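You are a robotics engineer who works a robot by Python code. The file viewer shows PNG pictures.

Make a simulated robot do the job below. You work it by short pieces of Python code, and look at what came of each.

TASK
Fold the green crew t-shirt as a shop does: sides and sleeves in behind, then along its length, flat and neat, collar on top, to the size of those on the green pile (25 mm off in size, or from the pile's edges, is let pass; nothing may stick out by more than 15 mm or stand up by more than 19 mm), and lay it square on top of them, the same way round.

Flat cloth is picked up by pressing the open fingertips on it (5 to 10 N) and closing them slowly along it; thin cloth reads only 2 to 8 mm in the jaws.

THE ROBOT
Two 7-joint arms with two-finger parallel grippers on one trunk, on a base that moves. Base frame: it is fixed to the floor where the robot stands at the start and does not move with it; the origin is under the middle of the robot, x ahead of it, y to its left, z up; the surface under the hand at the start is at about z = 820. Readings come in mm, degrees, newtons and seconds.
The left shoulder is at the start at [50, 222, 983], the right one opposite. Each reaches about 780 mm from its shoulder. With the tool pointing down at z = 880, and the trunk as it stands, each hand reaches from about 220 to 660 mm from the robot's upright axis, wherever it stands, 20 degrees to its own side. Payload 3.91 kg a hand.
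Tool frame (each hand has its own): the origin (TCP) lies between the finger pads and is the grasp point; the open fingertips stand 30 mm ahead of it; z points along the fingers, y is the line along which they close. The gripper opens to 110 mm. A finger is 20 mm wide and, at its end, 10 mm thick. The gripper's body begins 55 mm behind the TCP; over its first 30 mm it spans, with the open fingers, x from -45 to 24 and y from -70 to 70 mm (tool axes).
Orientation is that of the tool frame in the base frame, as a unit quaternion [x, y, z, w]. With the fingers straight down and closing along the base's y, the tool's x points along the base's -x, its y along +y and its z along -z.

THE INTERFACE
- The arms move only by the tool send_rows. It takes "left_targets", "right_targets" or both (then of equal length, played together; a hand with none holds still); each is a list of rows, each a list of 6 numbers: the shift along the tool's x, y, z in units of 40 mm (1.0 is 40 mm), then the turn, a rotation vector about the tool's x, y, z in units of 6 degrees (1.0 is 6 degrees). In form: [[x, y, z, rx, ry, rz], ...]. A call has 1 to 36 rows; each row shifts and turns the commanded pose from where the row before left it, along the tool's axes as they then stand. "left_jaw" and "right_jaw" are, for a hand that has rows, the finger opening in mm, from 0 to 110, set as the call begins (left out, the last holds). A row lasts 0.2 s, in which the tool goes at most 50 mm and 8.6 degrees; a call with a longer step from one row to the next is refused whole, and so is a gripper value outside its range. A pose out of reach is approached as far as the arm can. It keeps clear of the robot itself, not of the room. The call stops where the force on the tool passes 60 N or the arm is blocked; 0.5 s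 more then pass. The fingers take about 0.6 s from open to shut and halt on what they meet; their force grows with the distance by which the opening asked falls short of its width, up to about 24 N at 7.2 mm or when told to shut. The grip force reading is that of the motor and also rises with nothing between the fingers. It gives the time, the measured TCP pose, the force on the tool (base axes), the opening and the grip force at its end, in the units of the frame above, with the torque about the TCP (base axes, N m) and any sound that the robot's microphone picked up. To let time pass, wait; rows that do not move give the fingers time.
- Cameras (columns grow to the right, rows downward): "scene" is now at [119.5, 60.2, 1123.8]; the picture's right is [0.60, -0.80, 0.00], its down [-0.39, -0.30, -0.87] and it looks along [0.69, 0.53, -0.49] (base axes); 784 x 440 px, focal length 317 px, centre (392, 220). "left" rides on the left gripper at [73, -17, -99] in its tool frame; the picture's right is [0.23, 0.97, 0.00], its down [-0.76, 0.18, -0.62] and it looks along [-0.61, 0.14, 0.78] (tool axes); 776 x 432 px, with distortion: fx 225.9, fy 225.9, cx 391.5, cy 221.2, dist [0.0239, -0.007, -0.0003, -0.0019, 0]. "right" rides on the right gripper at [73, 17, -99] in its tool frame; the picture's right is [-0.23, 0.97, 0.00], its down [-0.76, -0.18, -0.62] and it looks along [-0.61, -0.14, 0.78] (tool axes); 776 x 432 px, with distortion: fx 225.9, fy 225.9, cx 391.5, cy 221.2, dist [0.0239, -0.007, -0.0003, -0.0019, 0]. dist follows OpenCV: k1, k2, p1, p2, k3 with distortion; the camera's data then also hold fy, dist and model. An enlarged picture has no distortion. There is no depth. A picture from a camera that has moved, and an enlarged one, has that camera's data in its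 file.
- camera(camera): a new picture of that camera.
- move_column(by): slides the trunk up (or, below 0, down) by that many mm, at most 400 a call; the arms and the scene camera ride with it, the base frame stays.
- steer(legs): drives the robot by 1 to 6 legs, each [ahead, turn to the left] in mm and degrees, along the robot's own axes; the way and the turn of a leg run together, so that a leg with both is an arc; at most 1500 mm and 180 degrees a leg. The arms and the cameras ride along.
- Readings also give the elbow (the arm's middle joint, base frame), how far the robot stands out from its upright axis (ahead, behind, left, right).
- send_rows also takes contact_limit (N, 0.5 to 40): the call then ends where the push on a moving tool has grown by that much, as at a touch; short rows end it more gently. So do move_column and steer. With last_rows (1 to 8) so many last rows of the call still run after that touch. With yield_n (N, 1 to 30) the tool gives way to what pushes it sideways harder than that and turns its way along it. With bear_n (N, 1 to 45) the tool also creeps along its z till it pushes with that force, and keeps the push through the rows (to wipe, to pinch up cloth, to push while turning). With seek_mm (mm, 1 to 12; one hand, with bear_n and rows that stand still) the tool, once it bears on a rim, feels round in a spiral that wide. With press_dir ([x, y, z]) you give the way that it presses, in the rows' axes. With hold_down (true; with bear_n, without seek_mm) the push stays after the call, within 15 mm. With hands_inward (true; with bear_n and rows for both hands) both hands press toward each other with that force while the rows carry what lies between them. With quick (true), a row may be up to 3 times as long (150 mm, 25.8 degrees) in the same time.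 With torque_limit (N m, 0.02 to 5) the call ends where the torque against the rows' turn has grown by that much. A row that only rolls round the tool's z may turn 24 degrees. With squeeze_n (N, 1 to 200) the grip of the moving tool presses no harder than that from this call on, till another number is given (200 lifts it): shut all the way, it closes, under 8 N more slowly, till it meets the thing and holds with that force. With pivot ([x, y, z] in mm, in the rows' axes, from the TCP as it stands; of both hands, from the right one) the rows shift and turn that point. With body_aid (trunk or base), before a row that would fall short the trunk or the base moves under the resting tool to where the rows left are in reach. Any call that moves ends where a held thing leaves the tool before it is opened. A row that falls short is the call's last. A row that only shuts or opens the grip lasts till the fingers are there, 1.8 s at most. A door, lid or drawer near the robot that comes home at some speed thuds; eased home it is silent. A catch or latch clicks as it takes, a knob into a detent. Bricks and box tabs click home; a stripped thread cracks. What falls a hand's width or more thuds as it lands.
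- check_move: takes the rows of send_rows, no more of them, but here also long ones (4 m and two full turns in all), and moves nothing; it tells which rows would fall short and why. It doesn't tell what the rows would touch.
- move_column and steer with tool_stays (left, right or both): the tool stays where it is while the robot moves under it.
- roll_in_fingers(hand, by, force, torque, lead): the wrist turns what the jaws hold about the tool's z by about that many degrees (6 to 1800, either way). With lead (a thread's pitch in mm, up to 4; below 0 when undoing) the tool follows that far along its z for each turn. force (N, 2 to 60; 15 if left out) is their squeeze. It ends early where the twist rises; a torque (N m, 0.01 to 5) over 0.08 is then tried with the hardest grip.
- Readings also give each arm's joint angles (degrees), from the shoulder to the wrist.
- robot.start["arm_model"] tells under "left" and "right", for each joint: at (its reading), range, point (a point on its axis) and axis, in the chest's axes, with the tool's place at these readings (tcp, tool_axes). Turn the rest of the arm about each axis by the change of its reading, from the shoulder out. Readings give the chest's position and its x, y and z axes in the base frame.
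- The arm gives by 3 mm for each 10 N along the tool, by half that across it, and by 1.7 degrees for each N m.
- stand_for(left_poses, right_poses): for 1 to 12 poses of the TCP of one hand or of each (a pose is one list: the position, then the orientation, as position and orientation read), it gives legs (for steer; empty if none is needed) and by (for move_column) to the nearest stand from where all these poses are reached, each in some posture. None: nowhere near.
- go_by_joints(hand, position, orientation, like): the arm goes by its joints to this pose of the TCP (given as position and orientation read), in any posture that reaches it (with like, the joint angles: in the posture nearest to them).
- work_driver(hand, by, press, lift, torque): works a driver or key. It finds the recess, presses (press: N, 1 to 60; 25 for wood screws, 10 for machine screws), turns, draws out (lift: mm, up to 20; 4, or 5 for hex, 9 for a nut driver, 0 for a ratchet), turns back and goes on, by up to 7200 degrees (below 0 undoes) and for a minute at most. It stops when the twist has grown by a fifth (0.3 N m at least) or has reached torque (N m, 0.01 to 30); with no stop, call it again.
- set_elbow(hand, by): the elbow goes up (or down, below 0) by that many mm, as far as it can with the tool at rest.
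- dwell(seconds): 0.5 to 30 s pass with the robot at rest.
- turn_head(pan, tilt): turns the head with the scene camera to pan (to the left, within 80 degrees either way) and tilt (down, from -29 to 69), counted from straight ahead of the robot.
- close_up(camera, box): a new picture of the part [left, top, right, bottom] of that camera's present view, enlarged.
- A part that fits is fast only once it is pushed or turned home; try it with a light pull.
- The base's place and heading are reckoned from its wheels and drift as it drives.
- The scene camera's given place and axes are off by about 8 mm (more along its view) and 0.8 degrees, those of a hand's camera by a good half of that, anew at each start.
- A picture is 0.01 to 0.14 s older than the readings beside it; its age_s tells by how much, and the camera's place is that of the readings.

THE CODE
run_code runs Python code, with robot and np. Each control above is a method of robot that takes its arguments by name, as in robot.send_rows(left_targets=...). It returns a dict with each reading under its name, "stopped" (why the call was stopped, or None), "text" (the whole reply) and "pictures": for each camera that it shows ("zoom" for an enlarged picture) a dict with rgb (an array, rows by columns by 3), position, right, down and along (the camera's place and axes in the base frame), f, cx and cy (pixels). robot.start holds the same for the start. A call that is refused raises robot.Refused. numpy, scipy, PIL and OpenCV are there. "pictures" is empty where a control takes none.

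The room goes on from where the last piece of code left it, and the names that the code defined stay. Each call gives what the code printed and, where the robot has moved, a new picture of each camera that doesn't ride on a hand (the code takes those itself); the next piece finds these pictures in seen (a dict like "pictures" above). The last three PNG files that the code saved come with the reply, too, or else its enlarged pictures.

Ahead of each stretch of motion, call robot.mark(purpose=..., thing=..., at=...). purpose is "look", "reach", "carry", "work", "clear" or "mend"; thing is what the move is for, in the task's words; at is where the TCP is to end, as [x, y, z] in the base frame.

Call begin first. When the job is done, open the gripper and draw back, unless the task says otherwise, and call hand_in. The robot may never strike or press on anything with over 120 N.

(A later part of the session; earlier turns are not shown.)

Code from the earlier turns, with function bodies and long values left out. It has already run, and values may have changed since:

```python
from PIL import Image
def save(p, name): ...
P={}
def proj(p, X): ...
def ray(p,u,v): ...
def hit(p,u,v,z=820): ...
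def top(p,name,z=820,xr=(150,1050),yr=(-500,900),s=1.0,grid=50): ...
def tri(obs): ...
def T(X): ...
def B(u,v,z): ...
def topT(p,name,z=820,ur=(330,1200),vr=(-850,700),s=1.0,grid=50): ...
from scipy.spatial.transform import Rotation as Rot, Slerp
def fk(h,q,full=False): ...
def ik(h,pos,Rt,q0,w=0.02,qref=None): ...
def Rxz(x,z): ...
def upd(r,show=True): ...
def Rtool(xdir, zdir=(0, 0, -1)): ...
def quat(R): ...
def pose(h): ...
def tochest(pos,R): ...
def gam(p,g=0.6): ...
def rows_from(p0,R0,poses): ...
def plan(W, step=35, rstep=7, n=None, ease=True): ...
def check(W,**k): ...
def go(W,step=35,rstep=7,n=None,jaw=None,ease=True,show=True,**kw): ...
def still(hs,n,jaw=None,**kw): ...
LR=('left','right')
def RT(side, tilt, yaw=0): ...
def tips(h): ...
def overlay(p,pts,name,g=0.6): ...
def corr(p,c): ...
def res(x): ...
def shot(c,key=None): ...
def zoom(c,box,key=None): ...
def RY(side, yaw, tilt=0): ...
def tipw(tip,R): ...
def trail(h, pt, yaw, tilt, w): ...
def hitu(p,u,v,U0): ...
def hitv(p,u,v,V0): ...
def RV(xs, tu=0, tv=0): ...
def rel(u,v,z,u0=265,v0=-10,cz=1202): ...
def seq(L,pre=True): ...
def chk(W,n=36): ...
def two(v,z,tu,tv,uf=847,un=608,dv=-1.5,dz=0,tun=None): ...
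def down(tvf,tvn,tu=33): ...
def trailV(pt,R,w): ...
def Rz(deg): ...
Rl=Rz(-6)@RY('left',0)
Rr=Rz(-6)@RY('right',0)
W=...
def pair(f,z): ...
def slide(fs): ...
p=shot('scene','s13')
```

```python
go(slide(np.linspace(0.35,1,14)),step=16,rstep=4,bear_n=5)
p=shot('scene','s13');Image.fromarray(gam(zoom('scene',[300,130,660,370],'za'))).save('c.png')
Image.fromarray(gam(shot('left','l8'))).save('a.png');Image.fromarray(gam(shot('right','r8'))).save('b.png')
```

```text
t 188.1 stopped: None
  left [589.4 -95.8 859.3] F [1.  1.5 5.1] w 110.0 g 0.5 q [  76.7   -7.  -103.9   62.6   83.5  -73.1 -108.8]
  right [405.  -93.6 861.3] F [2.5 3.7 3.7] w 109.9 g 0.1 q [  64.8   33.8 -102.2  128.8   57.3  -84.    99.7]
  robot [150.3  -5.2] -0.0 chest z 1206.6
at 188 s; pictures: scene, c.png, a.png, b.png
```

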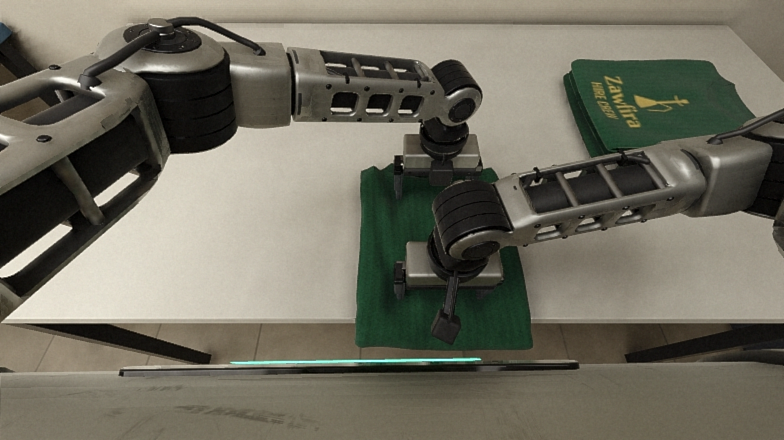

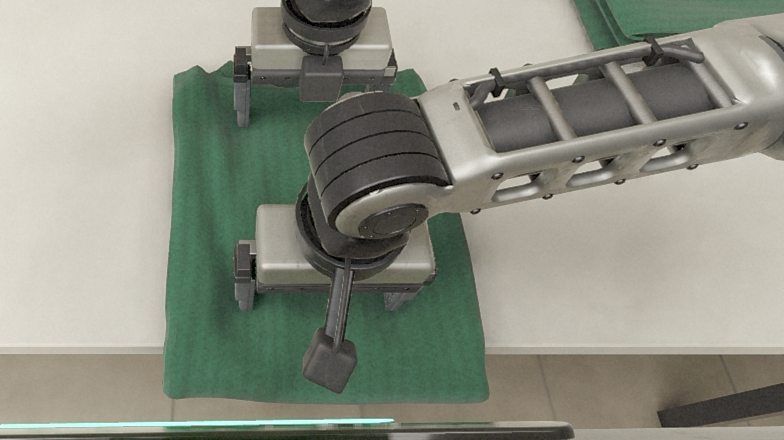

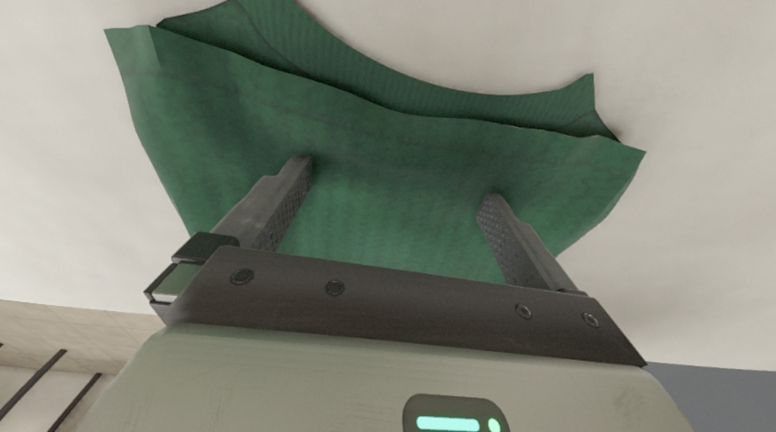

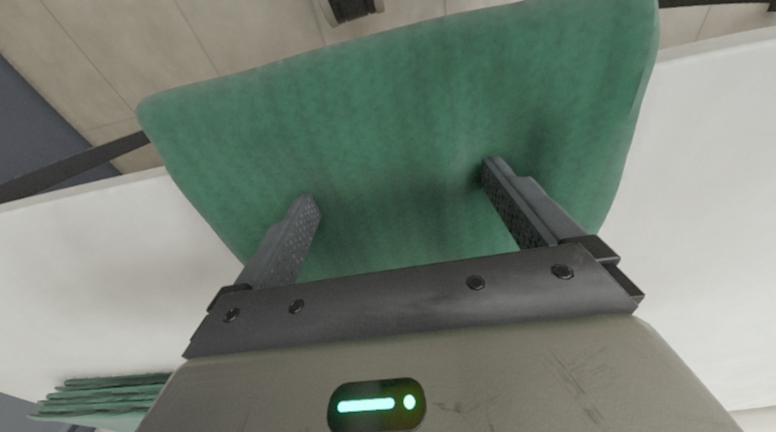

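```python
robot.mark(purpose='reach',thing='green crew t-shirt: overhanging fold end',at=B(332,-10,838).tolist())
W={'right':[(pose('right')[0]+[0,0,45],pose('right')[1]),(B(520,-250,990),RY('right',-30,10))],'left':[(pose('left')[0]+[0,0,45],pose('left')[1]),(B(590,70,990),RY('left',-30,10))]}
print(chk(W))
go(W,step=30,jaw=70)
upd(robot.steer(legs=[[-270,0]]))
upd(robot.turn_head(pan=-8,tilt=45),False)
p=shot('scene','s14');topT(p,'t0.png',z=835,ur=(280,720),vr=(-300,120),s=2,grid=20)
```

```text
every row is in reach
t 191.3 stopped: None
  left [589.6  70.3 988. ] F [-1.4 -1.6  0.8] w 70.1 g 0.2 q [ 90.3  32.3 -96.1 106.7  81.4 -76.8 -44.3]
  right [ 520.  -250.2  987.5] F [-1.3  3.1 -1.9] w 70.0 g 0.0 q [ 88.1  63.3 -94.6 128.4  75.3 -86.8   6.2]
  robot [150.3  -5.2] -0.0 chest z 1205.2
t 193.4 stopped: None
  left [331.   71.1 987.8] F [-0.6  0.4  0.1] w 70.1 g 0.0 q [ 90.3  32.3 -96.2 106.5  81.5 -76.8 -44.6]
  right [ 261.6 -249.6  987.5] F [-1.4  0.1 -1. ] w 70.0 g 0.1 q [ 88.   63.3 -94.7 128.5  75.2 -86.9   6.5]
  robot [-108.4   -2.1] -0.0 chest z 1205.2
at 195 s; pictures: scene, t0.png
```

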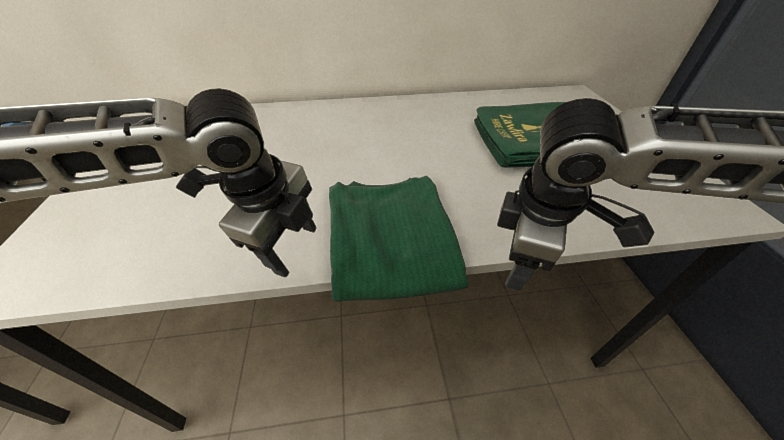

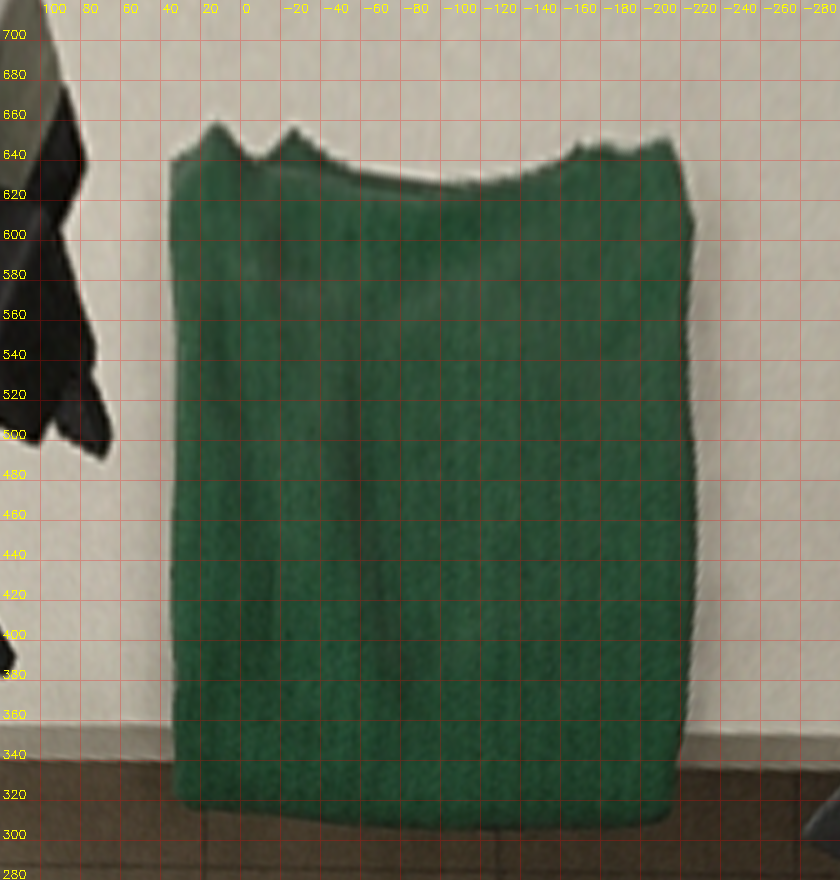

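```python
TG=66
W={'left':[tipw((280,30,900),RY('left',-10,40)),tipw((283,-12,832),RY('left',-1,TG))],'right':[tipw((260,-215,900),RY('right',-10,40)),tipw((281,-177,832),RY('right',-1,TG))]}
print(chk({'left':W['left']+[tipw((350,-12,822),RY('left',-1,TG))],'right':W['right']+[tipw((350,-177,822),RY('right',-1,TG))]}))
go(W,step=30)
Image.fromarray(gam(shot('left','l8'))).save('a.png');Image.fromarray(gam(shot('right','r8'))).save('b.png')
Image.fromarray(gam(zoom('scene',[290,230,510,354],'za'))).save('c.png')
```

```text
every row is in reach
t 197.4 stopped: None
  left [255.4 -11.4 844.3] F [ 0.9  0.3 -0.5] w 70.1 g 0.0 q [  57.6    6.7 -123.2  105.1  -11.7 -103.    30.4]
  right [ 252.9 -176.4  844.8] F [-4.   2.6 -2. ] w 70.0 g 0.1 q [  55.    43.2 -124.4  121.8  -32.3  -90.7   29.8]
  robot [-108.9   -2.2] -0.0 chest z 1206.0
at 197 s; pictures: scene, a.png, b.png, c.png
```

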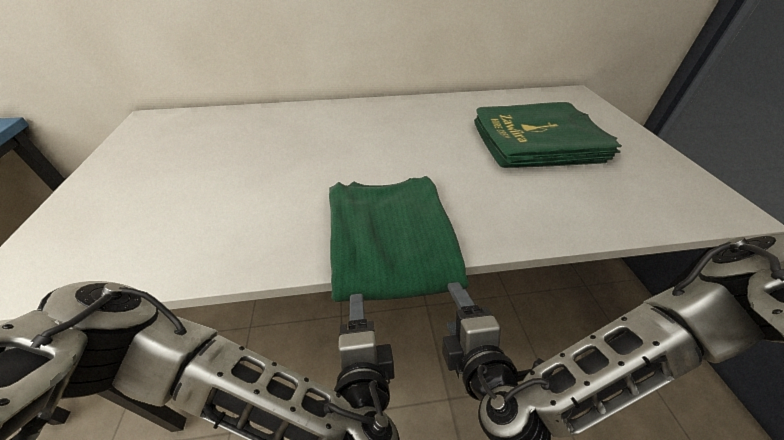

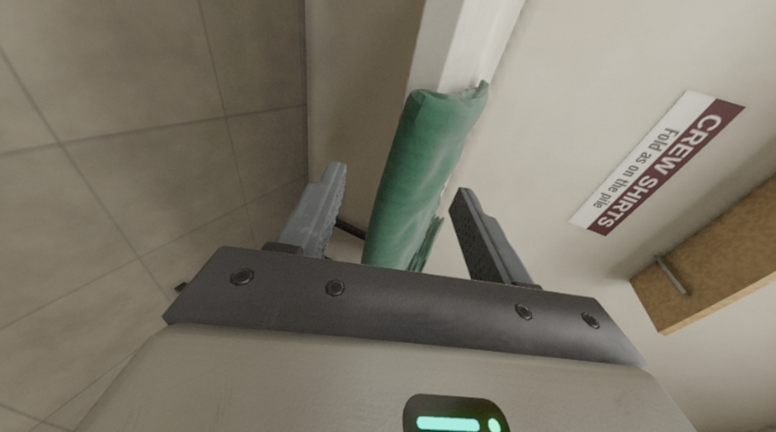

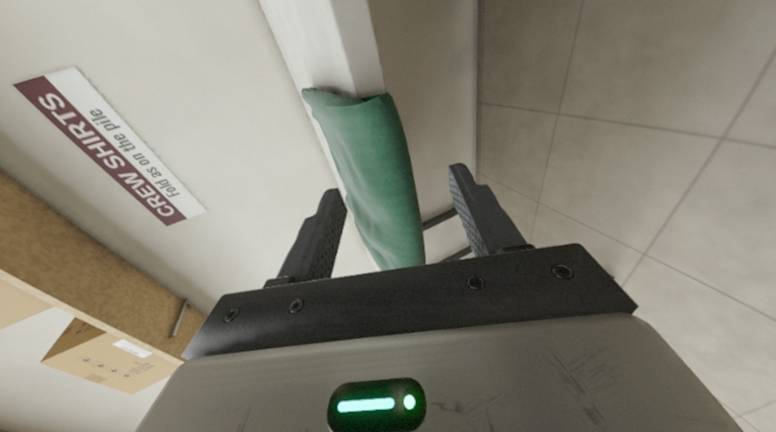

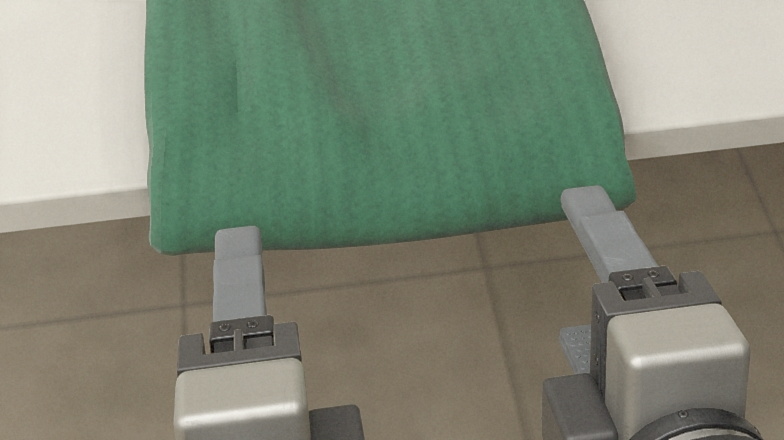

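```python
for n,o in [('L corner',[('za',157,250),('l8',412,93)]),('R corner',[('za',633,203),('r8',386,94)]),('L edge',[('za',148,187),('l8',441,91)]),('R edge',[('za',625,132),('r8',356,94)])]:
    X,e=tri([(P[k],u,v) for k,u,v in o]);print(n,T(X),e)
print('table edge',T(hit(P['za'],20,203,820.5)),T(hit(P['za'],760,117,820.5)))
print('table lower edge',T(hitu(P['za'],20,231,368)),T(hitu(P['l8'],415,70,368)),T(hitu(P['l8'],445,70,368)),T(hitu(P['r8'],382,70,364)),T(hitu(P['r8'],349,70,364)))
for k,uv,v in [('l8',(385,170),-12),('l8',(378,195),-12),('r8',(410,160),-177),('r8',(415,185),-177)]: print(k,[T(hitu(P[k],*uv,u)) for u in (325,335)])
print([T(hit(P['za'],*uv,810)) for uv in [(240,251),(400,241),(560,221)]])
```

```text
L corner [334.8  32.4 808.3] [0. 0.]
R corner [ 326.5 -223.5  806.4] [0.1 0.1]
L edge [365.5  34.8 821.7] [0. 0.]
R edge [ 362.6 -226.6  819.7] [2.3 2.3]
table edge [366.3 102.  820.5] [ 362.1 -307.4  820.5]
table lower edge [368.  108.  792.2] [368.   42.7 795.9] [368.   48.3 819.4] [ 364.  -234.8  791.3] [ 364.  -241.2  818.1]
l8 [array([325. , -26.5, 803.8]), array([335. , -31.8, 800.2])]
l8 [array([325. , -52.9, 802.2]), array([335. , -59.9, 798.5])]
r8 [array([ 325. , -170.4,  798.2]), array([ 335. , -165.7,  793.9])]
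r8 [array([ 325. , -145.4,  797.9]), array([ 335. , -139.2,  793.6])]
[array([326.7, -10.5, 810. ]), array([320.1, -93.9, 810. ]), array([ 319.4, -180.2,  810. ])]
at 197 s; pictures: none, as the robot has not moved
```

```python
W={'left':[tipw((310,-11,824),RY('left',-1,TG)),tipw((356,-11,825),RY('left',-1,TG))],'right':[tipw((308,-179,824),RY('right',-1,TG)),tipw((353,-179,825),RY('right',-1,TG))]}
go(W,step=14,jaw=80,show=False)
still(LR,7,jaw=0,squeeze_n=12)
Image.fromarray(gam(zoom('left',[280,90,540,270]))).save('a.png');Image.fromarray(gam(zoom('right',[270,90,530,270]))).save('b.png')
Image.fromarray(gam(zoom('scene',[290,160,510,330],'za'))).save('c.png')
```

```text
t 204.4 stopped: None
  left [329.5 -10.5 837.5] F [ 0.3 -0.9  0.1] w 11.4 g 10.5 q [  62.3    7.6 -120.6   95.4   -7.2  -90.    30.3]
  right [ 325.9 -179.   836.8] F [-5.   2.1  0.9] w 10.8 g 11.1 q [  61.    40.8 -121.3  111.7  -24.3  -80.    31. ]
  robot [-108.9   -2.2] -0.0 chest z 1204.7
at 204 s; pictures: scene, a.png, b.png, c.png
```

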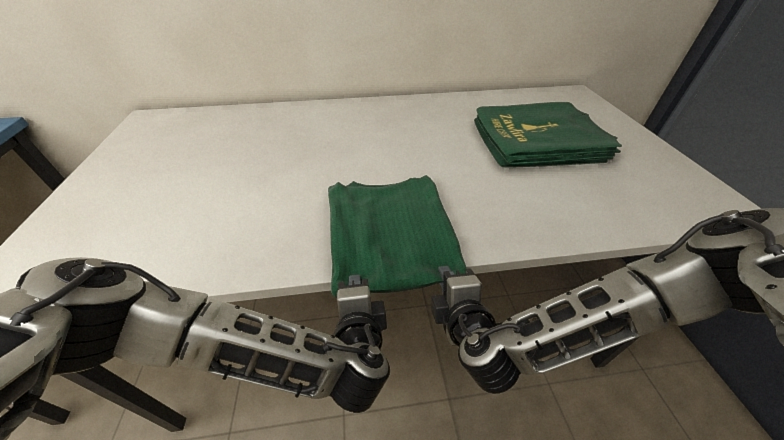

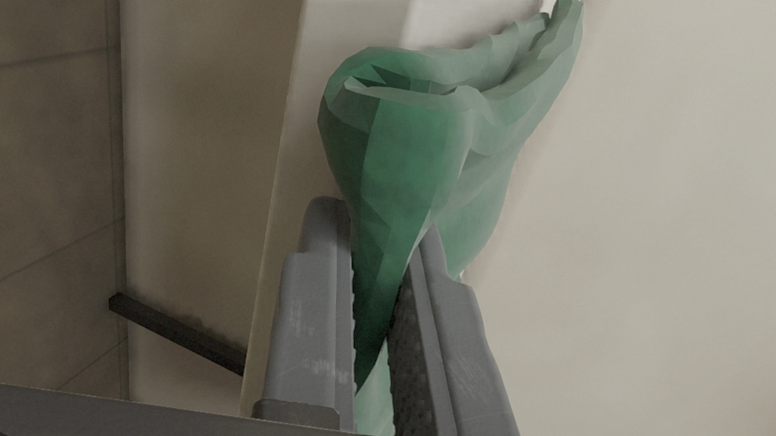

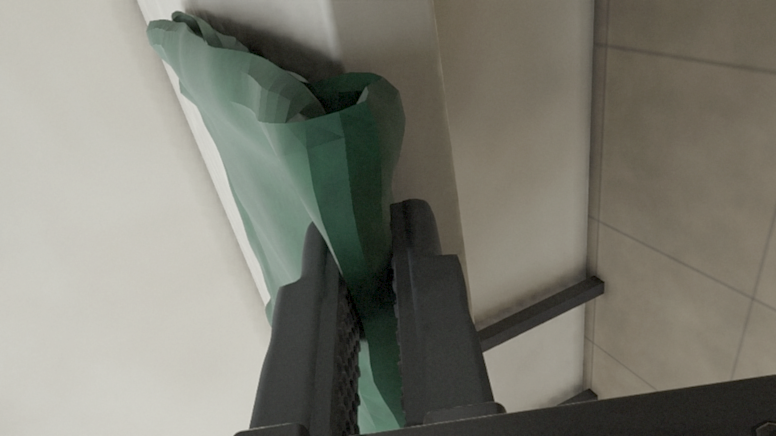

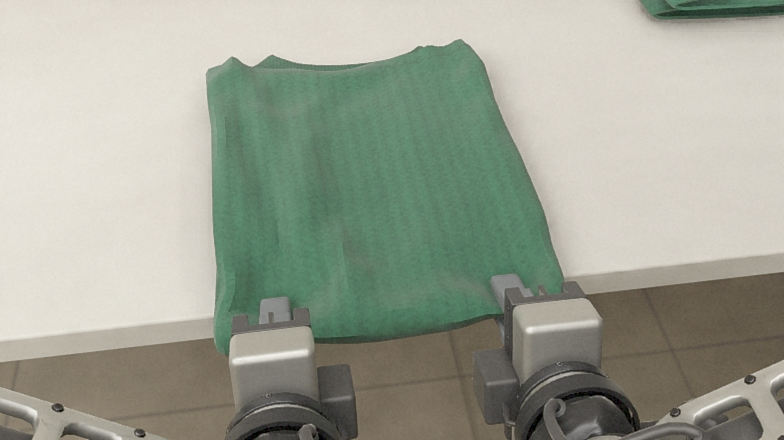

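```python
def held(c,z,yaw,th,tuf=0,tun=0,half=84.3):
    # c: (u,v) middle between the tips; yaw: 0 = side by side facing +u, 90 = right hand far; th: lean of the fingers toward the hem side (+u at yaw 0)
    y=np.radians(yaw); b=np.array([-np.sin(y),np.cos(y)])
    out=[]
    for h,s,tu in (('right',-1,tuf),('left',1,tun)):
        n=B(np.cos(y),np.sin(y),0)
        R=Rot.from_rotvec(n*np.radians(-tu)).as_matrix()@RY(h,yaw,0)
        R=Rot.from_rotvec(-B(*b,0)*np.radians(th)).as_matrix()@R
        out.append(tipw((*(np.array(c)+s*half*b),z),R))
    return tuple(out)
a,b=held((800,-500),1000,90,-40,20,0);print(T(a[0]),T(a[1][:,2]*100),T(b[0]),T(b[1][:,2]*100))
def shift(L,du,dv,dz=0): return [tuple((p+B(du,dv,dz),R) for p,R in ab) for ab in L]
lift=[held((362,-95),860,-1,62),held((395,-95),1000,-1,40),held((420,-92),1140,-1,25),held((420,-85),1225,0,20)]
def lay(uc=795.5,tu=(22,6),th=(-55,-30),yaw=89):
    L=[]
    for v,z,f in [(-795,1215,0),(-800,1155,0),(-715,1125,.2),(-620,1065,.45),(-540,985,.7),(-492,922,.9),(-471,888,1)]:
        L.append(held((uc-(v+471)*np.tan(np.radians(yaw-90)),v),z,yaw,th[0]+(th[1]-th[0])*f,*tu))
    return L
for v0,tu,th in [(-445,(22,6),(-55,-30)),(-470,(25,8),(-50,-25)),(-490,(25,10),(-45,-20))]:
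    du,dv=-108.9-262,-2.2-v0
    turn=[held((410,-100),1225,30,5,5,3),held((410,-130),1225,60,-15,12,5),held((420,-200),1225,89,-35,*tu)]
    print(v0,chk(seq(lift+turn+shift(lay(tu=tu,th=th),du,dv))))
```

```text
[ 874.  -481.9 1021.6] [ 34.2 -60.4 -72. ] [ 715.7 -480.7 1023. ] [ -0.  -64.3 -76.6]
-445 left hand would fall short: row 18 (row 18: the arm would meet the other arm; short by 5.0 mm and 2.0 degrees; another posture of the arm reaches the last pose; with body_aid the robot looks for a place from which the rows are in reach)
right hand would fall short: row 18 (row 18: the arm would meet the other arm; short by 3.0 mm and 4.0 degrees; the last pose is in reach with the trunk moved by -50.0 mm; with body_aid the robot looks for a place from which the rows are in reach)
-470 left hand would fall short: row 18, 19 (row 18: the arm would meet the other arm; short by 4.0 mm and 2.0 degrees; another posture of the arm reaches the last pose; with body_aid the robot looks for a place from which the rows are in reach)
right hand would fall short: row 18, 19 (row 18: the arm would meet the other arm; short by 3.0 mm and 4.0 degrees; another posture of the arm reaches the last pose; with body_aid the robot looks for a place from which the rows are in reach)
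-490 left hand would fall short: row 18, 19, 20, 21 (row 18: the arm would meet the other arm; short by 4.0 mm and 2.0 degrees; another posture of the arm reaches the last pose; with body_aid the robot looks for a place from which the rows are in reach)
at 204 s; pictures: scene
```

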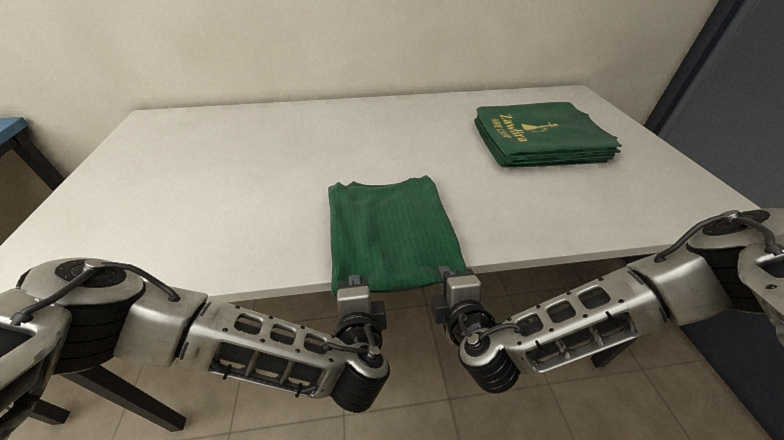

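```python
def lay(uc=795.5,tu0=(5,5),tu1=(20,8),th=(-55,-25),yaw=89,vs=-795,ve=-471):
    L=[]
    for v,z,f in [(vs,1215,0),(vs,1158,0),(-715,1125,.2),(-620,1065,.45),(-540,985,.7),(ve-21,925,.9),(ve,892,1)]:
        tu=np.array(tu0)+(np.array(tu1)-np.array(tu0))*f**1.5
        L.append(held((uc-(v-ve)*np.tan(np.radians(yaw-90)),v),z,yaw,th[0]+(th[1]-th[0])*f,*tu))
    return L
import re
def short(t): return ' | '.join(re.sub(r'; (another|the last|no clear|with body).*','',l) for l in t.split('\n'))
for v0,tu0,tu1,th in [(-445,(6,6),(22,8),(-60,-25)),(-445,(6,6),(18,5),(-70,-18)),(-430,(8,8),(16,5),(-75,-18)),(-460,(4,4),(22,5),(-60,-18)),(-415,(10,10),(14,4),(-80,-18))]:
    du,dv=-108.9-264,-2.2-v0
    turn=[held((410,-100),1225,30,5,0,0),held((410,-130),1225,60,-15,2,2),held((420,-200),1225,89,-40,*tu0)]
    print(v0,tu0,tu1,th,short(chk(seq(lift+turn+shift(lay(tu0=tu0,tu1=tu1,th=th),du,dv)))))
```

```text
-445 (6, 6) (22, 8) (-60, -25) left hand would fall short: row 21, 22 (row 21: the arm would meet the other arm; short by 4.0 mm and 1.0 degrees | right hand would fall short: row 16, 17, 18, 19, 20, 21, 22, 23, 24, 25 (row 16: joint 6 at its end (1 is at the shoulder); short by 7.0 mm and 5.0 degrees
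-445 (6, 6) (18, 5) (-70, -18) left hand would fall short: row 21, 22, 23 (row 21: the arm would meet the other arm; short by 4.0 mm and 1.0 degrees | right hand would fall short: row 16, 17, 18, 19, 20, 21, 22, 23, 24, 25 (row 16: joint 6 at its end (1 is at the shoulder); short by 7.0 mm and 5.0 degrees
-430 (8, 8) (16, 5) (-75, -18) left hand would fall short: row 21, 22, 23 (row 21: the arm would meet the other arm; short by 5.0 mm and 2.0 degrees | right hand would fall short: row 16, 17, 18, 19, 20, 21, 22, 23, 24, 25 (row 16: joint 6 at its end (1 is at the shoulder); short by 10.0 mm and 7.0 degrees
-460 (4, 4) (22, 5) (-60, -18) left hand would fall short: row 22, 23 (row 22: the arm would meet the other arm; short by 24.0 mm and 8.0 degrees | right hand would fall short: row 16, 17, 18, 19, 20, 21, 22, 23, 24, 25, 26, 27 (row 16: joint 6 at its end (1 is at the shoulder); short by 5.0 mm and 4.0 degrees
-415 (10, 10) (14, 4) (-80, -18) left hand would fall short: row 21, 22, 23 (row 21: the arm would meet the other arm; short by 22.0 mm and 8.0 degrees | right hand would fall short: row 16, 17, 18, 19, 20, 21, 22, 23, 24 (row 16: joint 6 at its end (1 is at the shoulder); short by 13.0 mm and 10.0 degrees
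at 204 s; pictures: scene
```

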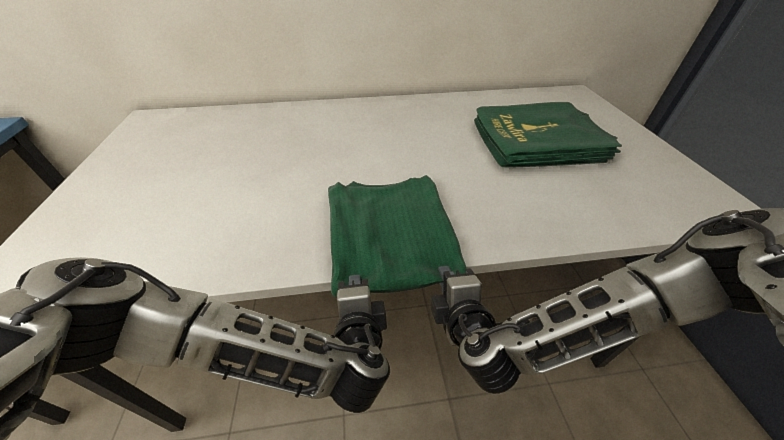

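```python
def held2(c,z,yaw,thf,thn,tuf,tun):
    return held(c,z,yaw,thf,tuf,tun)[0],held(c,z,yaw,thn,tuf,tun)[1]
import itertools,time
t0=time.time();good=[]
def start_ok(v0,thf,thn,tuf,tun,dz=-30,vs=-790):
    du,dv=-108.9-264,-2.2-v0
    turn=[held((410,-100),1195,30,5,0,0),held2((410,-130),1195,60,-10,-15,tuf/2,tun/2),held2((420,-200),1195,89,thf*.7,thn*.7,tuf,tun)]
    L=[held2((791,vs),1205,89,thf,thn,tuf,tun),held2((791,vs),1158,89,thf,thn,tuf,tun)]
    return short(chk(seq(lift[:3]+turn+shift(L,du,dv,dz)),n=24))
for v0 in (-460,-490,-520):
    for thf,thn,tuf,tun in [(-20,-55,10,0),(-30,-45,15,10),(-10,-50,10,5),(-35,-60,15,10),(-25,-35,12,10)]:
        t=start_ok(v0,thf,thn,tuf,tun); print(v0,thf,thn,tuf,tun,t[:230])
print(time.time()-t0)
```

```text
-460 -20 -55 10 0 every row is in reach
-460 -30 -45 15 10 left hand would fall short: row 21, 22 (row 21: the arm would meet the other arm; short by 38.0 mm and 4.0 degrees
-460 -10 -50 10 5 every row is in reach
-460 -35 -60 15 10 every row is in reach
-460 -25 -35 12 10 left hand would fall short: row 20, 21, 22, 23, 24 (row 20: the arm would meet the other arm; short by 28.0 mm and 7.0 degrees | right hand would fall short: row 24 (row 24: the arm would meet the other arm; short by 23.0 mm and 0
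-490 -20 -55 10 0 every row is in reach
-490 -30 -45 15 10 left hand would fall short: row 21, 22 (row 21: the arm would meet the other arm; short by 16.0 mm and 3.0 degrees
-490 -10 -50 10 5 every row is in reach
-490 -35 -60 15 10 every row is in reach
-490 -25 -35 12 10 left hand would fall short: row 20, 21, 22, 23 (row 20: the arm would meet the other arm; short by 12.0 mm and 3.0 degrees
-520 -20 -55 10 0 every row is in reach
-520 -30 -45 15 10 every row is in reach
-520 -10 -50 10 5 every row is in reach
-520 -35 -60 15 10 every row is in reach
-520 -25 -35 12 10 left hand would fall short: row 21 (row 21: the arm would meet the other arm; short by 25.0 mm and 7.0 degrees
4.787601947784424
at 204 s; pictures: scene
```

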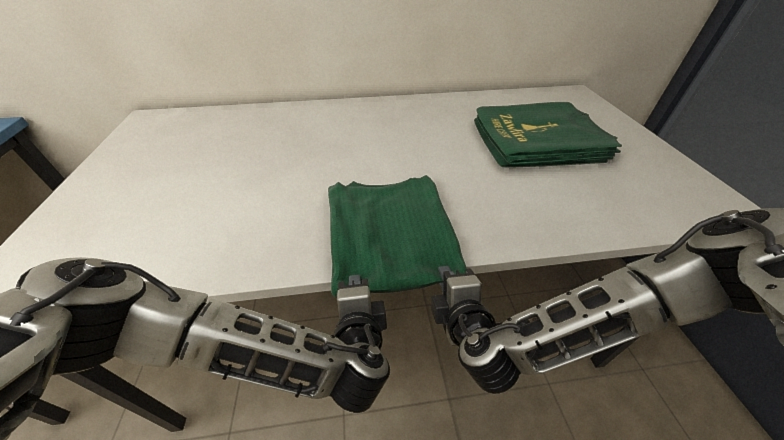

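```python
def lay(uc=795.5,tuf=(10,20),tun=(0,3),thf=(-20,-20),thn=(-55,-38),yaw=89,vs=-792,ve=-471):
    L=[]
    for v,z,f in [(vs,1210,0),(vs,1158,0),(-715,1125,.2),(-620,1065,.45),(-540,985,.7),(ve-21,925,.9),(ve,892,1)]:
        g=lambda a,f:a[0]+(a[1]-a[0])*f
        L.append(held2((uc-(v-ve)*np.tan(np.radians(yaw-90)),v),z,yaw,g(thf,f),g(thn,f),g(tuf,f**2),g(tun,f)))
    return L
for v0,k,dzs in [(-455,{},[0]*7),(-455,{},[-30,-30,-30,-30,60,60,60]),(-440,dict(tuf=(10,16),thn=(-60,-38)),[-30,-30,-30,-30,60,60,60]),(-440,dict(tuf=(10,20),thf=(-20,-25),thn=(-60,-38)),[0]*7),(-425,dict(tuf=(10,17),thf=(-15,-22),thn=(-65,-38)),[0]*7)]:
    du,dv=-108.9-264,-2.2-v0
    turn=[held((410,-100),1210,30,5,0,0),held2((410,-130),1210,60,-10,-15,5,0),held2((420,-200),1210,89,-15,-40,10,0)]
    L=[shift([x],du,dv,dz)[0] for x,dz in zip(lay(**k),dzs)]
    print(v0,k,dzs[0],short(chk(seq(lift[:3]+turn+L))))
```

```text
-455 {} 0 right hand would fall short: row 17, 18, 19 (row 17: joint 6 at its end (1 is at the shoulder); short by 7.0 mm and 8.0 degrees
-455 {} -30 right hand would fall short: row 17, 18, 19 (row 17: joint 6 at its end (1 is at the shoulder); short by 6.0 mm and 6.0 degrees
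-440 {'tuf': (10, 16), 'thn': (-60, -38)} -30 right hand would fall short: row 17, 18, 19 (row 17: joint 4, 6 at its end (1 is at the shoulder); short by 7.0 mm and 8.0 degrees
-440 {'tuf': (10, 20), 'thf': (-20, -25), 'thn': (-60, -38)} 0 left hand would fall short: row 19 (row 19: the arm would meet the other arm; short by 3.0 mm and 1.0 degrees | right hand would fall short: row 16, 17, 18 (row 16: joint 6 at its end (1 is at the shoulder); short by 3.0 mm and 2.0 degrees
-425 {'tuf': (10, 17), 'thf': (-15, -22), 'thn': (-65, -38)} 0 right hand would fall short: row 16, 17, 18, 25 (row 16: joint 6 at its end (1 is at the shoulder); short by 4.0 mm and 4.0 degrees
at 204 s; pictures: scene
```

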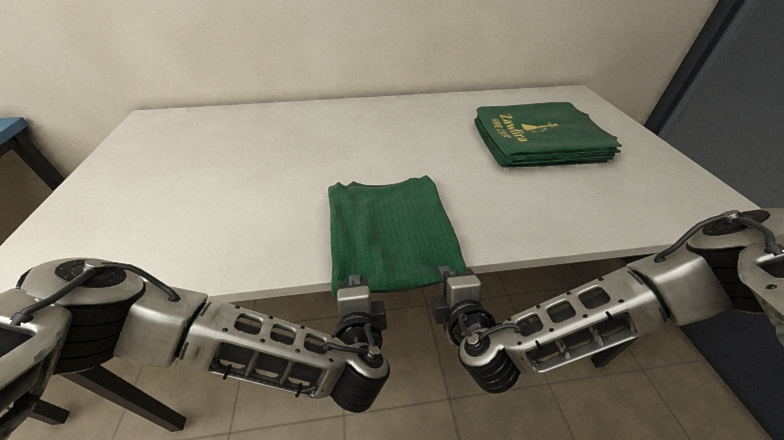

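```python
robot.mark(purpose='carry',thing='green crew t-shirt: onto the green pile',at=B(880,-465,920).tolist())
upd(robot.move_column(by=28),False)
L=[held((372,-95),900,-1,57),held((400,-95),1010,-1,38),held((425,-92),1130,-1,22),held((420,-88),1215,0,14)]
print(short(chk(seq(L))))
go(seq(L),step=22)
Image.fromarray(gam(shot('left'))).save('a.png');Image.fromarray(gam(shot('right'))).save('b.png')
```

```text
every row is in reach
t 210.7 stopped: None
  left [ 411.3   -4.5 1244.4] F [ 0.6 -1.1 -3.1] w 9.4 g 11.6 q [ 105.1    5.3  -73.3   65.6   83.8 -105.5  -30.8]
  right [ 414.2 -173.5 1244.3] F [-0.5  0.6 -2.7] w 8.3 g 14.8 q [115.6  33.2 -91.4  81.1  99.1 -96.5 -41.8]
  robot [-108.9   -2.2] -0.0 chest z 1233.9
at 211 s; pictures: scene, a.png, b.png
```

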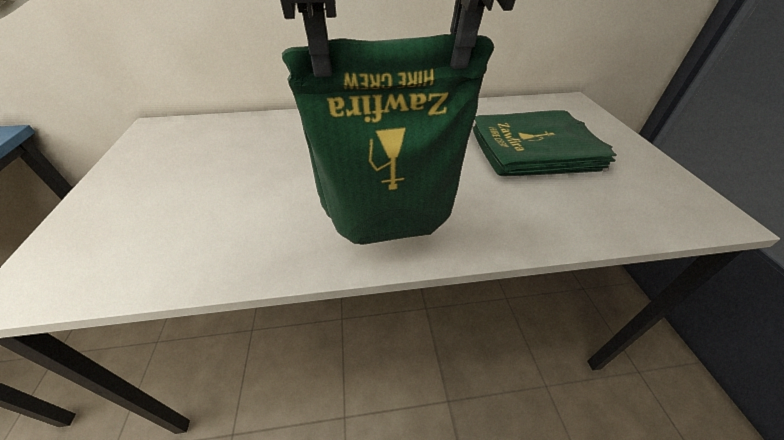

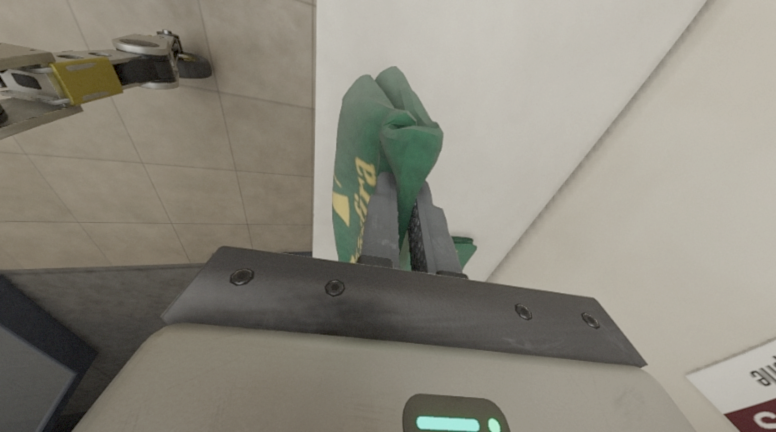

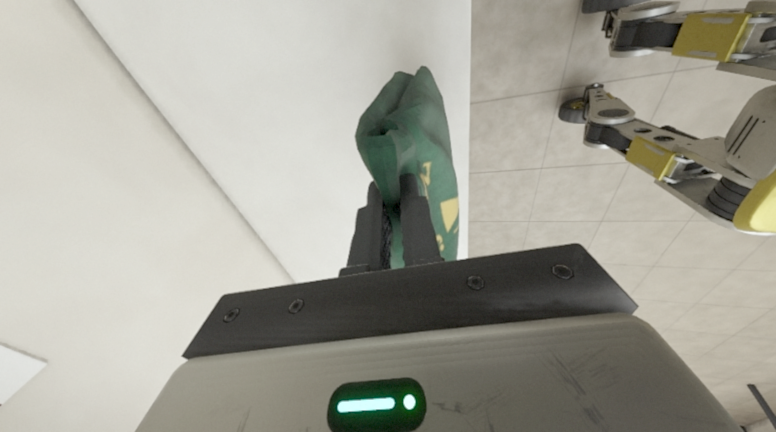

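```python
r=upd(robot.steer(legs=[[0,-66],[440,0],[95,65]]))
upd(robot.turn_head(pan=-12,tilt=52),False)
p=shot('scene','s15')
topT(p,'t0.png',z=821,ur=(300,1200),vr=(-1050,0),s=1);
```

```text
t 220.1 stopped: None
  left [ 655.6 -473.4 1243.9] F [ 0.9 -1.  -0.7] w 9.0 g 10.1 q [ 104.9    5.2  -73.2   65.5   83.5 -105.6  -30.7]
  right [ 655.  -642.1 1244.6] F [-1.6  1.8 -3.2] w 8.2 g 15.3 q [115.4  33.4 -91.   81.2  99.  -96.5 -41.8]
  robot [ 136.7 -462.5] -1.0 chest z 1233.9
at 222 s; pictures: scene, t0.png
```

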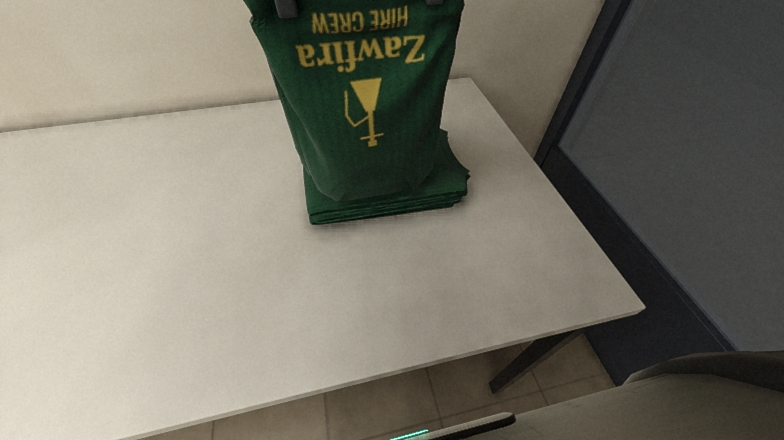

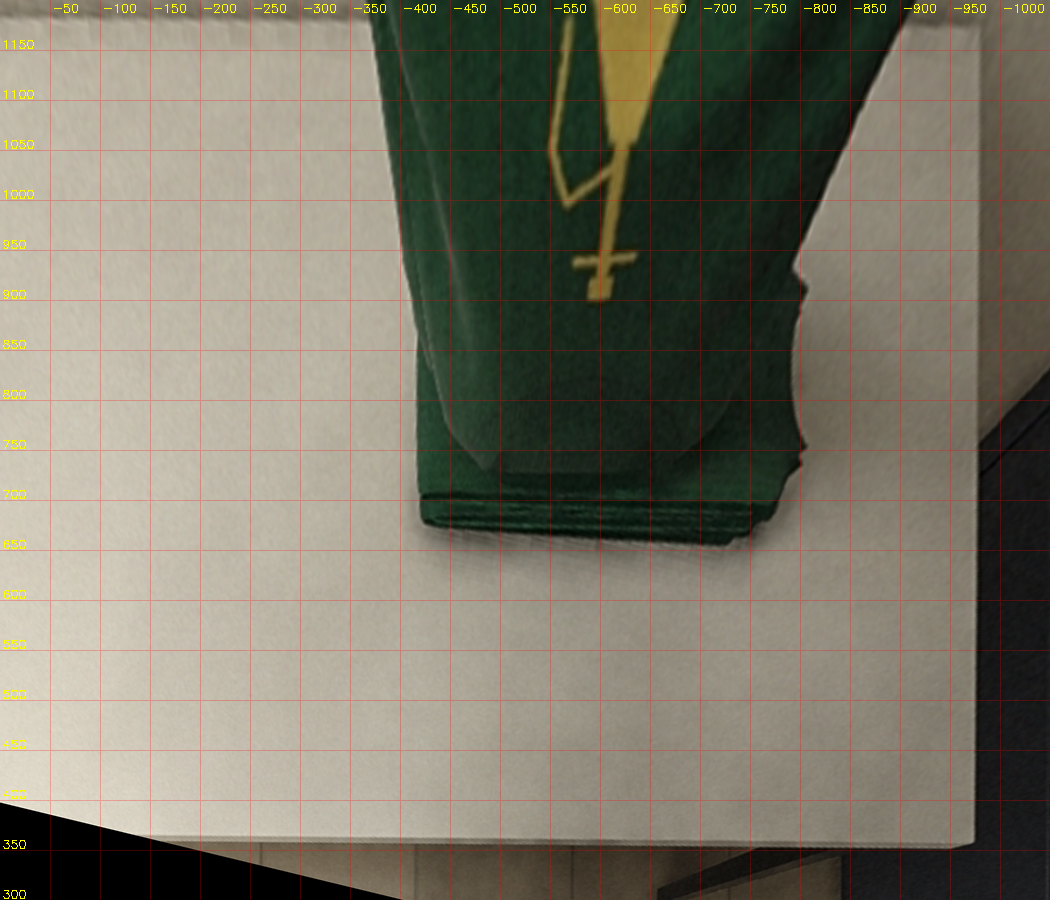

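```python
r=upd(robot.steer(legs=[[125,0]]))
def turnL(): return [held2((785,-590),1215,30,2,0,8,0),held2((788,-650),1215,60,-10,-20,14,0),held2((790,-730),1213,85,-17,-45,16,0)]
K=dict(tuf=(16,20),thf=(-20,-20),thn=(-55,-38))
print(short(chk(seq(turnL()+lay(**K)))))
K2=dict(tuf=(18,22),thf=(-18,-20),thn=(-60,-38))
print(short(chk(seq(turnL()+lay(**K2)))))
```

```text
t 227.6 stopped: None
  left [ 777.5 -474.2 1243.9] F [-0.4 -1.5 -1.8] w 9.0 g 10.4 q [ 104.9    5.2  -73.2   65.5   83.5 -105.6  -30.7]
  right [ 777.2 -642.7 1244.9] F [-2.3  1.8 -2.4] w 8.2 g 14.4 q [115.4  33.4 -91.   81.2  99.  -96.5 -41.8]
  robot [ 260.  -466.4] -0.8 chest z 1233.9
right hand would fall short: row 36 (row 36: joint 2 at its end (1 is at the shoulder); short by 20.0 mm and 0.0 degrees
right hand would fall short: row 36 (row 36: joint 2 at its end (1 is at the shoulder); short by 9.0 mm and 0.0 degrees
at 229 s; pictures: scene
```

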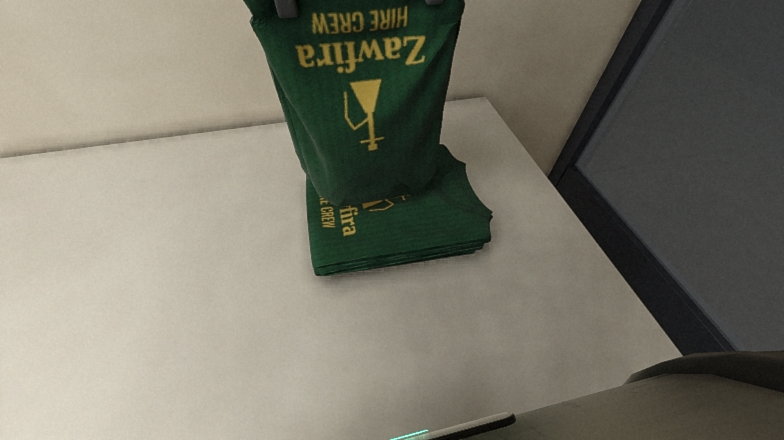

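```python
go(seq(turnL()+lay(**K)[:1]),step=16,rstep=4.5)
p=shot('scene','s16')
p=zoom('scene',[270,110,590,290],'pz5');Image.fromarray(gam(p,0.7)).save('a.png')
topT(p,'t1.png',z=868,ur=(600,1000),vr=(-860,-370),s=2,grid=20)
Image.fromarray(np.vstack([gam(shot('left','l9')),gam(shot('right','r9'))])).save('b.png')
```

```text
t 237.9 stopped: None
  left [ 706.  -765.8 1226.9] F [ 1.5  0.  -0.3] w 8.2 g 15.3 q [ 95.  -17.7 -72.8  50.1 106.1 -54.5  63.1]
  right [ 865.8 -783.6 1237.5] F [-1.3  2.7 -3.4] w 8.1 g 14.7 q [ 114.8   28.9 -102.6   55.2   83.   -95.  -160.5]
  robot [ 260.4 -466.5] -0.8 chest z 1233.4
at 239 s; pictures: scene, a.png, t1.png, b.png
```

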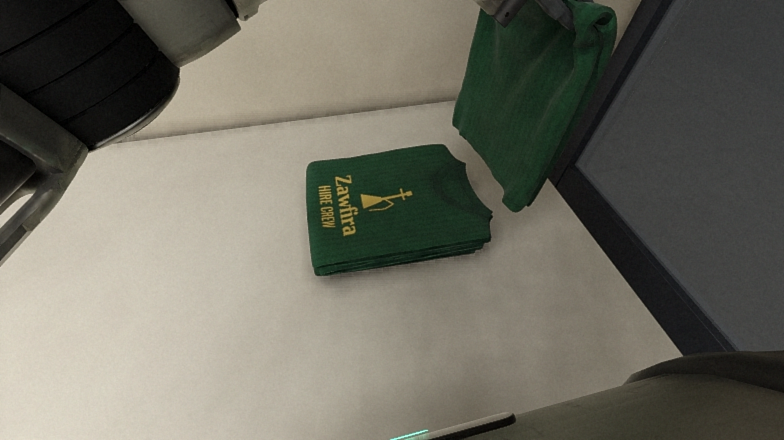

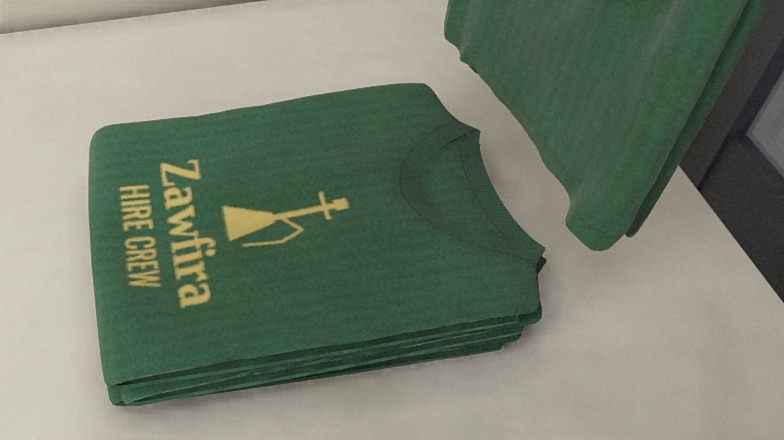

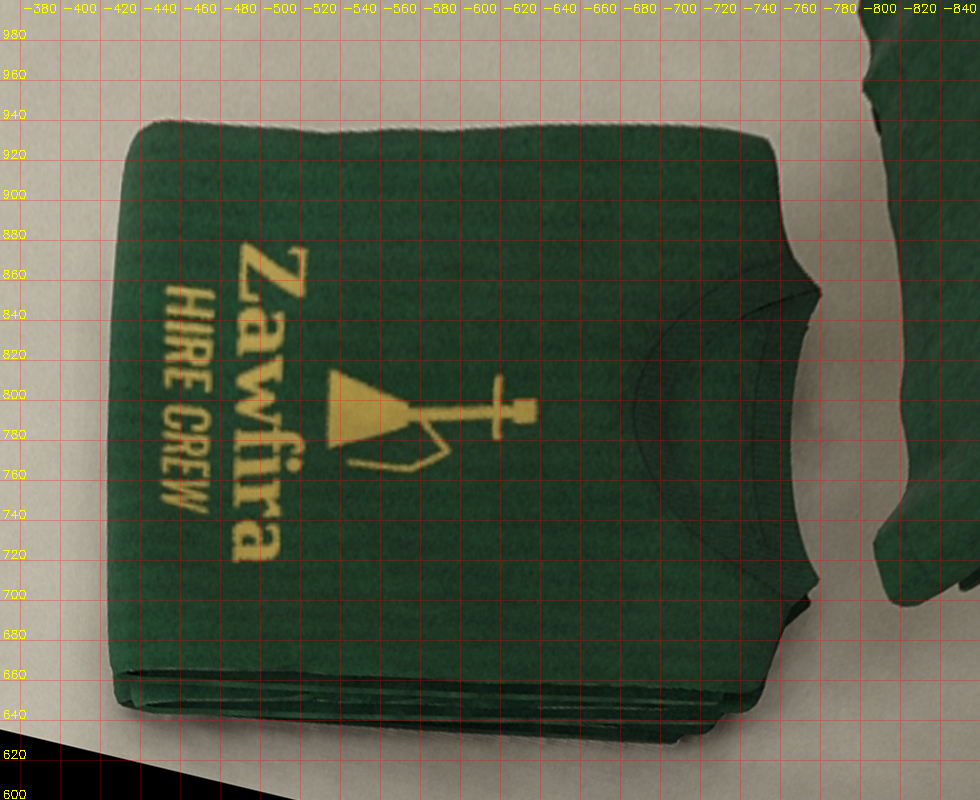

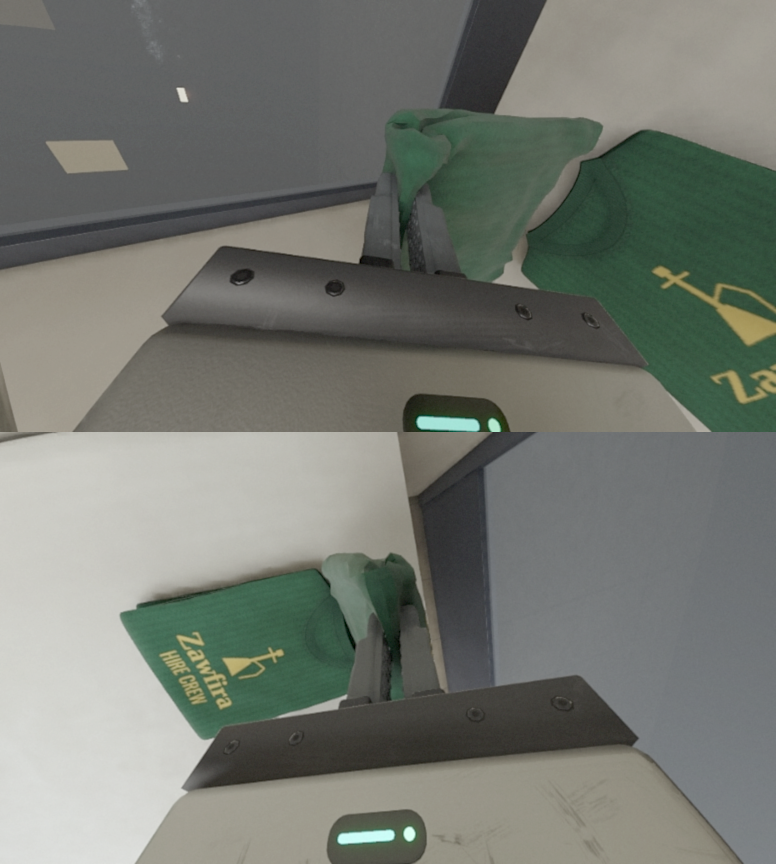

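```python
for n,o in [('hem near',[('pz5',597,250),('l9',601,124)]),('hem near2',[('pz5',567,220),('l9',598,150)]),('pile NR',[('pz5',535,312),('l9',645,131)]),('pile neck N',[('pz5',545,250),('l9',581,163)]),('pile neck F',[('pz5',480,131),('l9',522,266)]),('lamp',[('pz5',345,203),('l9',654,270),('r9',283,654-432)]),('pile FL',[('pz5',97,130),('r9',122,613-432)]),('pile NL',[('pz5',106,384),('r9',205,739-432)]),('lampbase',[('pz5',223,207),('r9',223,659-432)])]:
    X,e=tri([(P[k],u,v) for k,u,v in o]);print(n,T(X),e)
```

```text
hem near [ 660.2 -782.1  922.6] [0.2 0.2]
hem near2 [ 684.  -766.3  933. ] [0.7 0.7]
pile NR [ 657.4 -750.   860.3] [0.6 0.6]
pile neck N [ 718.7 -787.7  852.6] [0. 0.]
pile neck F [ 890.5 -772.6  865.3] [30.9 30.9]
lamp [ 791.  -637.3  874.6] [3.2 4.1 3.2]
pile FL [ 929.5 -442.   870.9] [1.9 1.9]
pile NL [ 663.8 -428.9  867.6] [3.5 3.5]
lampbase [ 811.8 -536.1  869.4] [1. 1.]
at 239 s; pictures: none, as the robot has not moved
```

```python
def lp(v,z,f,uc=800,yaw=88.8):
    g=lambda a,f:a[0]+(a[1]-a[0])*f
    return held2((uc-(v+471)*np.tan(np.radians(yaw-90)),v),z,yaw,g((-20,-20),f),g((-57,-38),f),g((16,19),f*f),g((0,3),f))
L=[lp(-799,1185,0),lp(-799,1143,0),lp(-725,1118,.2),lp(-640,1068,.45)]
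print(short(chk(seq(L))))
go(seq(L),step=14)
p=zoom('scene',[270,60,590,290],'pz6');Image.fromarray(gam(p,0.7)).save('a.png')
Image.fromarray(np.vstack([gam(shot('left','l9')),gam(shot('right','r9'))])).save('b.png')
```

```text
every row is in reach
t 243.4 stopped: None
  left [ 711.3 -615.9 1087.5] F [ 0.6 -0.9  3.5] w 8.2 g 15.4 q [ 82.1  12.6 -83.5  85.4  98.7 -48.   66.4]
  right [ 872.3 -631.2 1095. ] F [-1.3  0.7 -2.2] w 8.1 g 14.2 q [ 101.1   14.2 -104.9   59.8   79.7  -86.9 -137.2]
  robot [ 260.4 -466.5] -0.8 chest z 1233.5
at 244 s; pictures: scene, a.png, b.png
```

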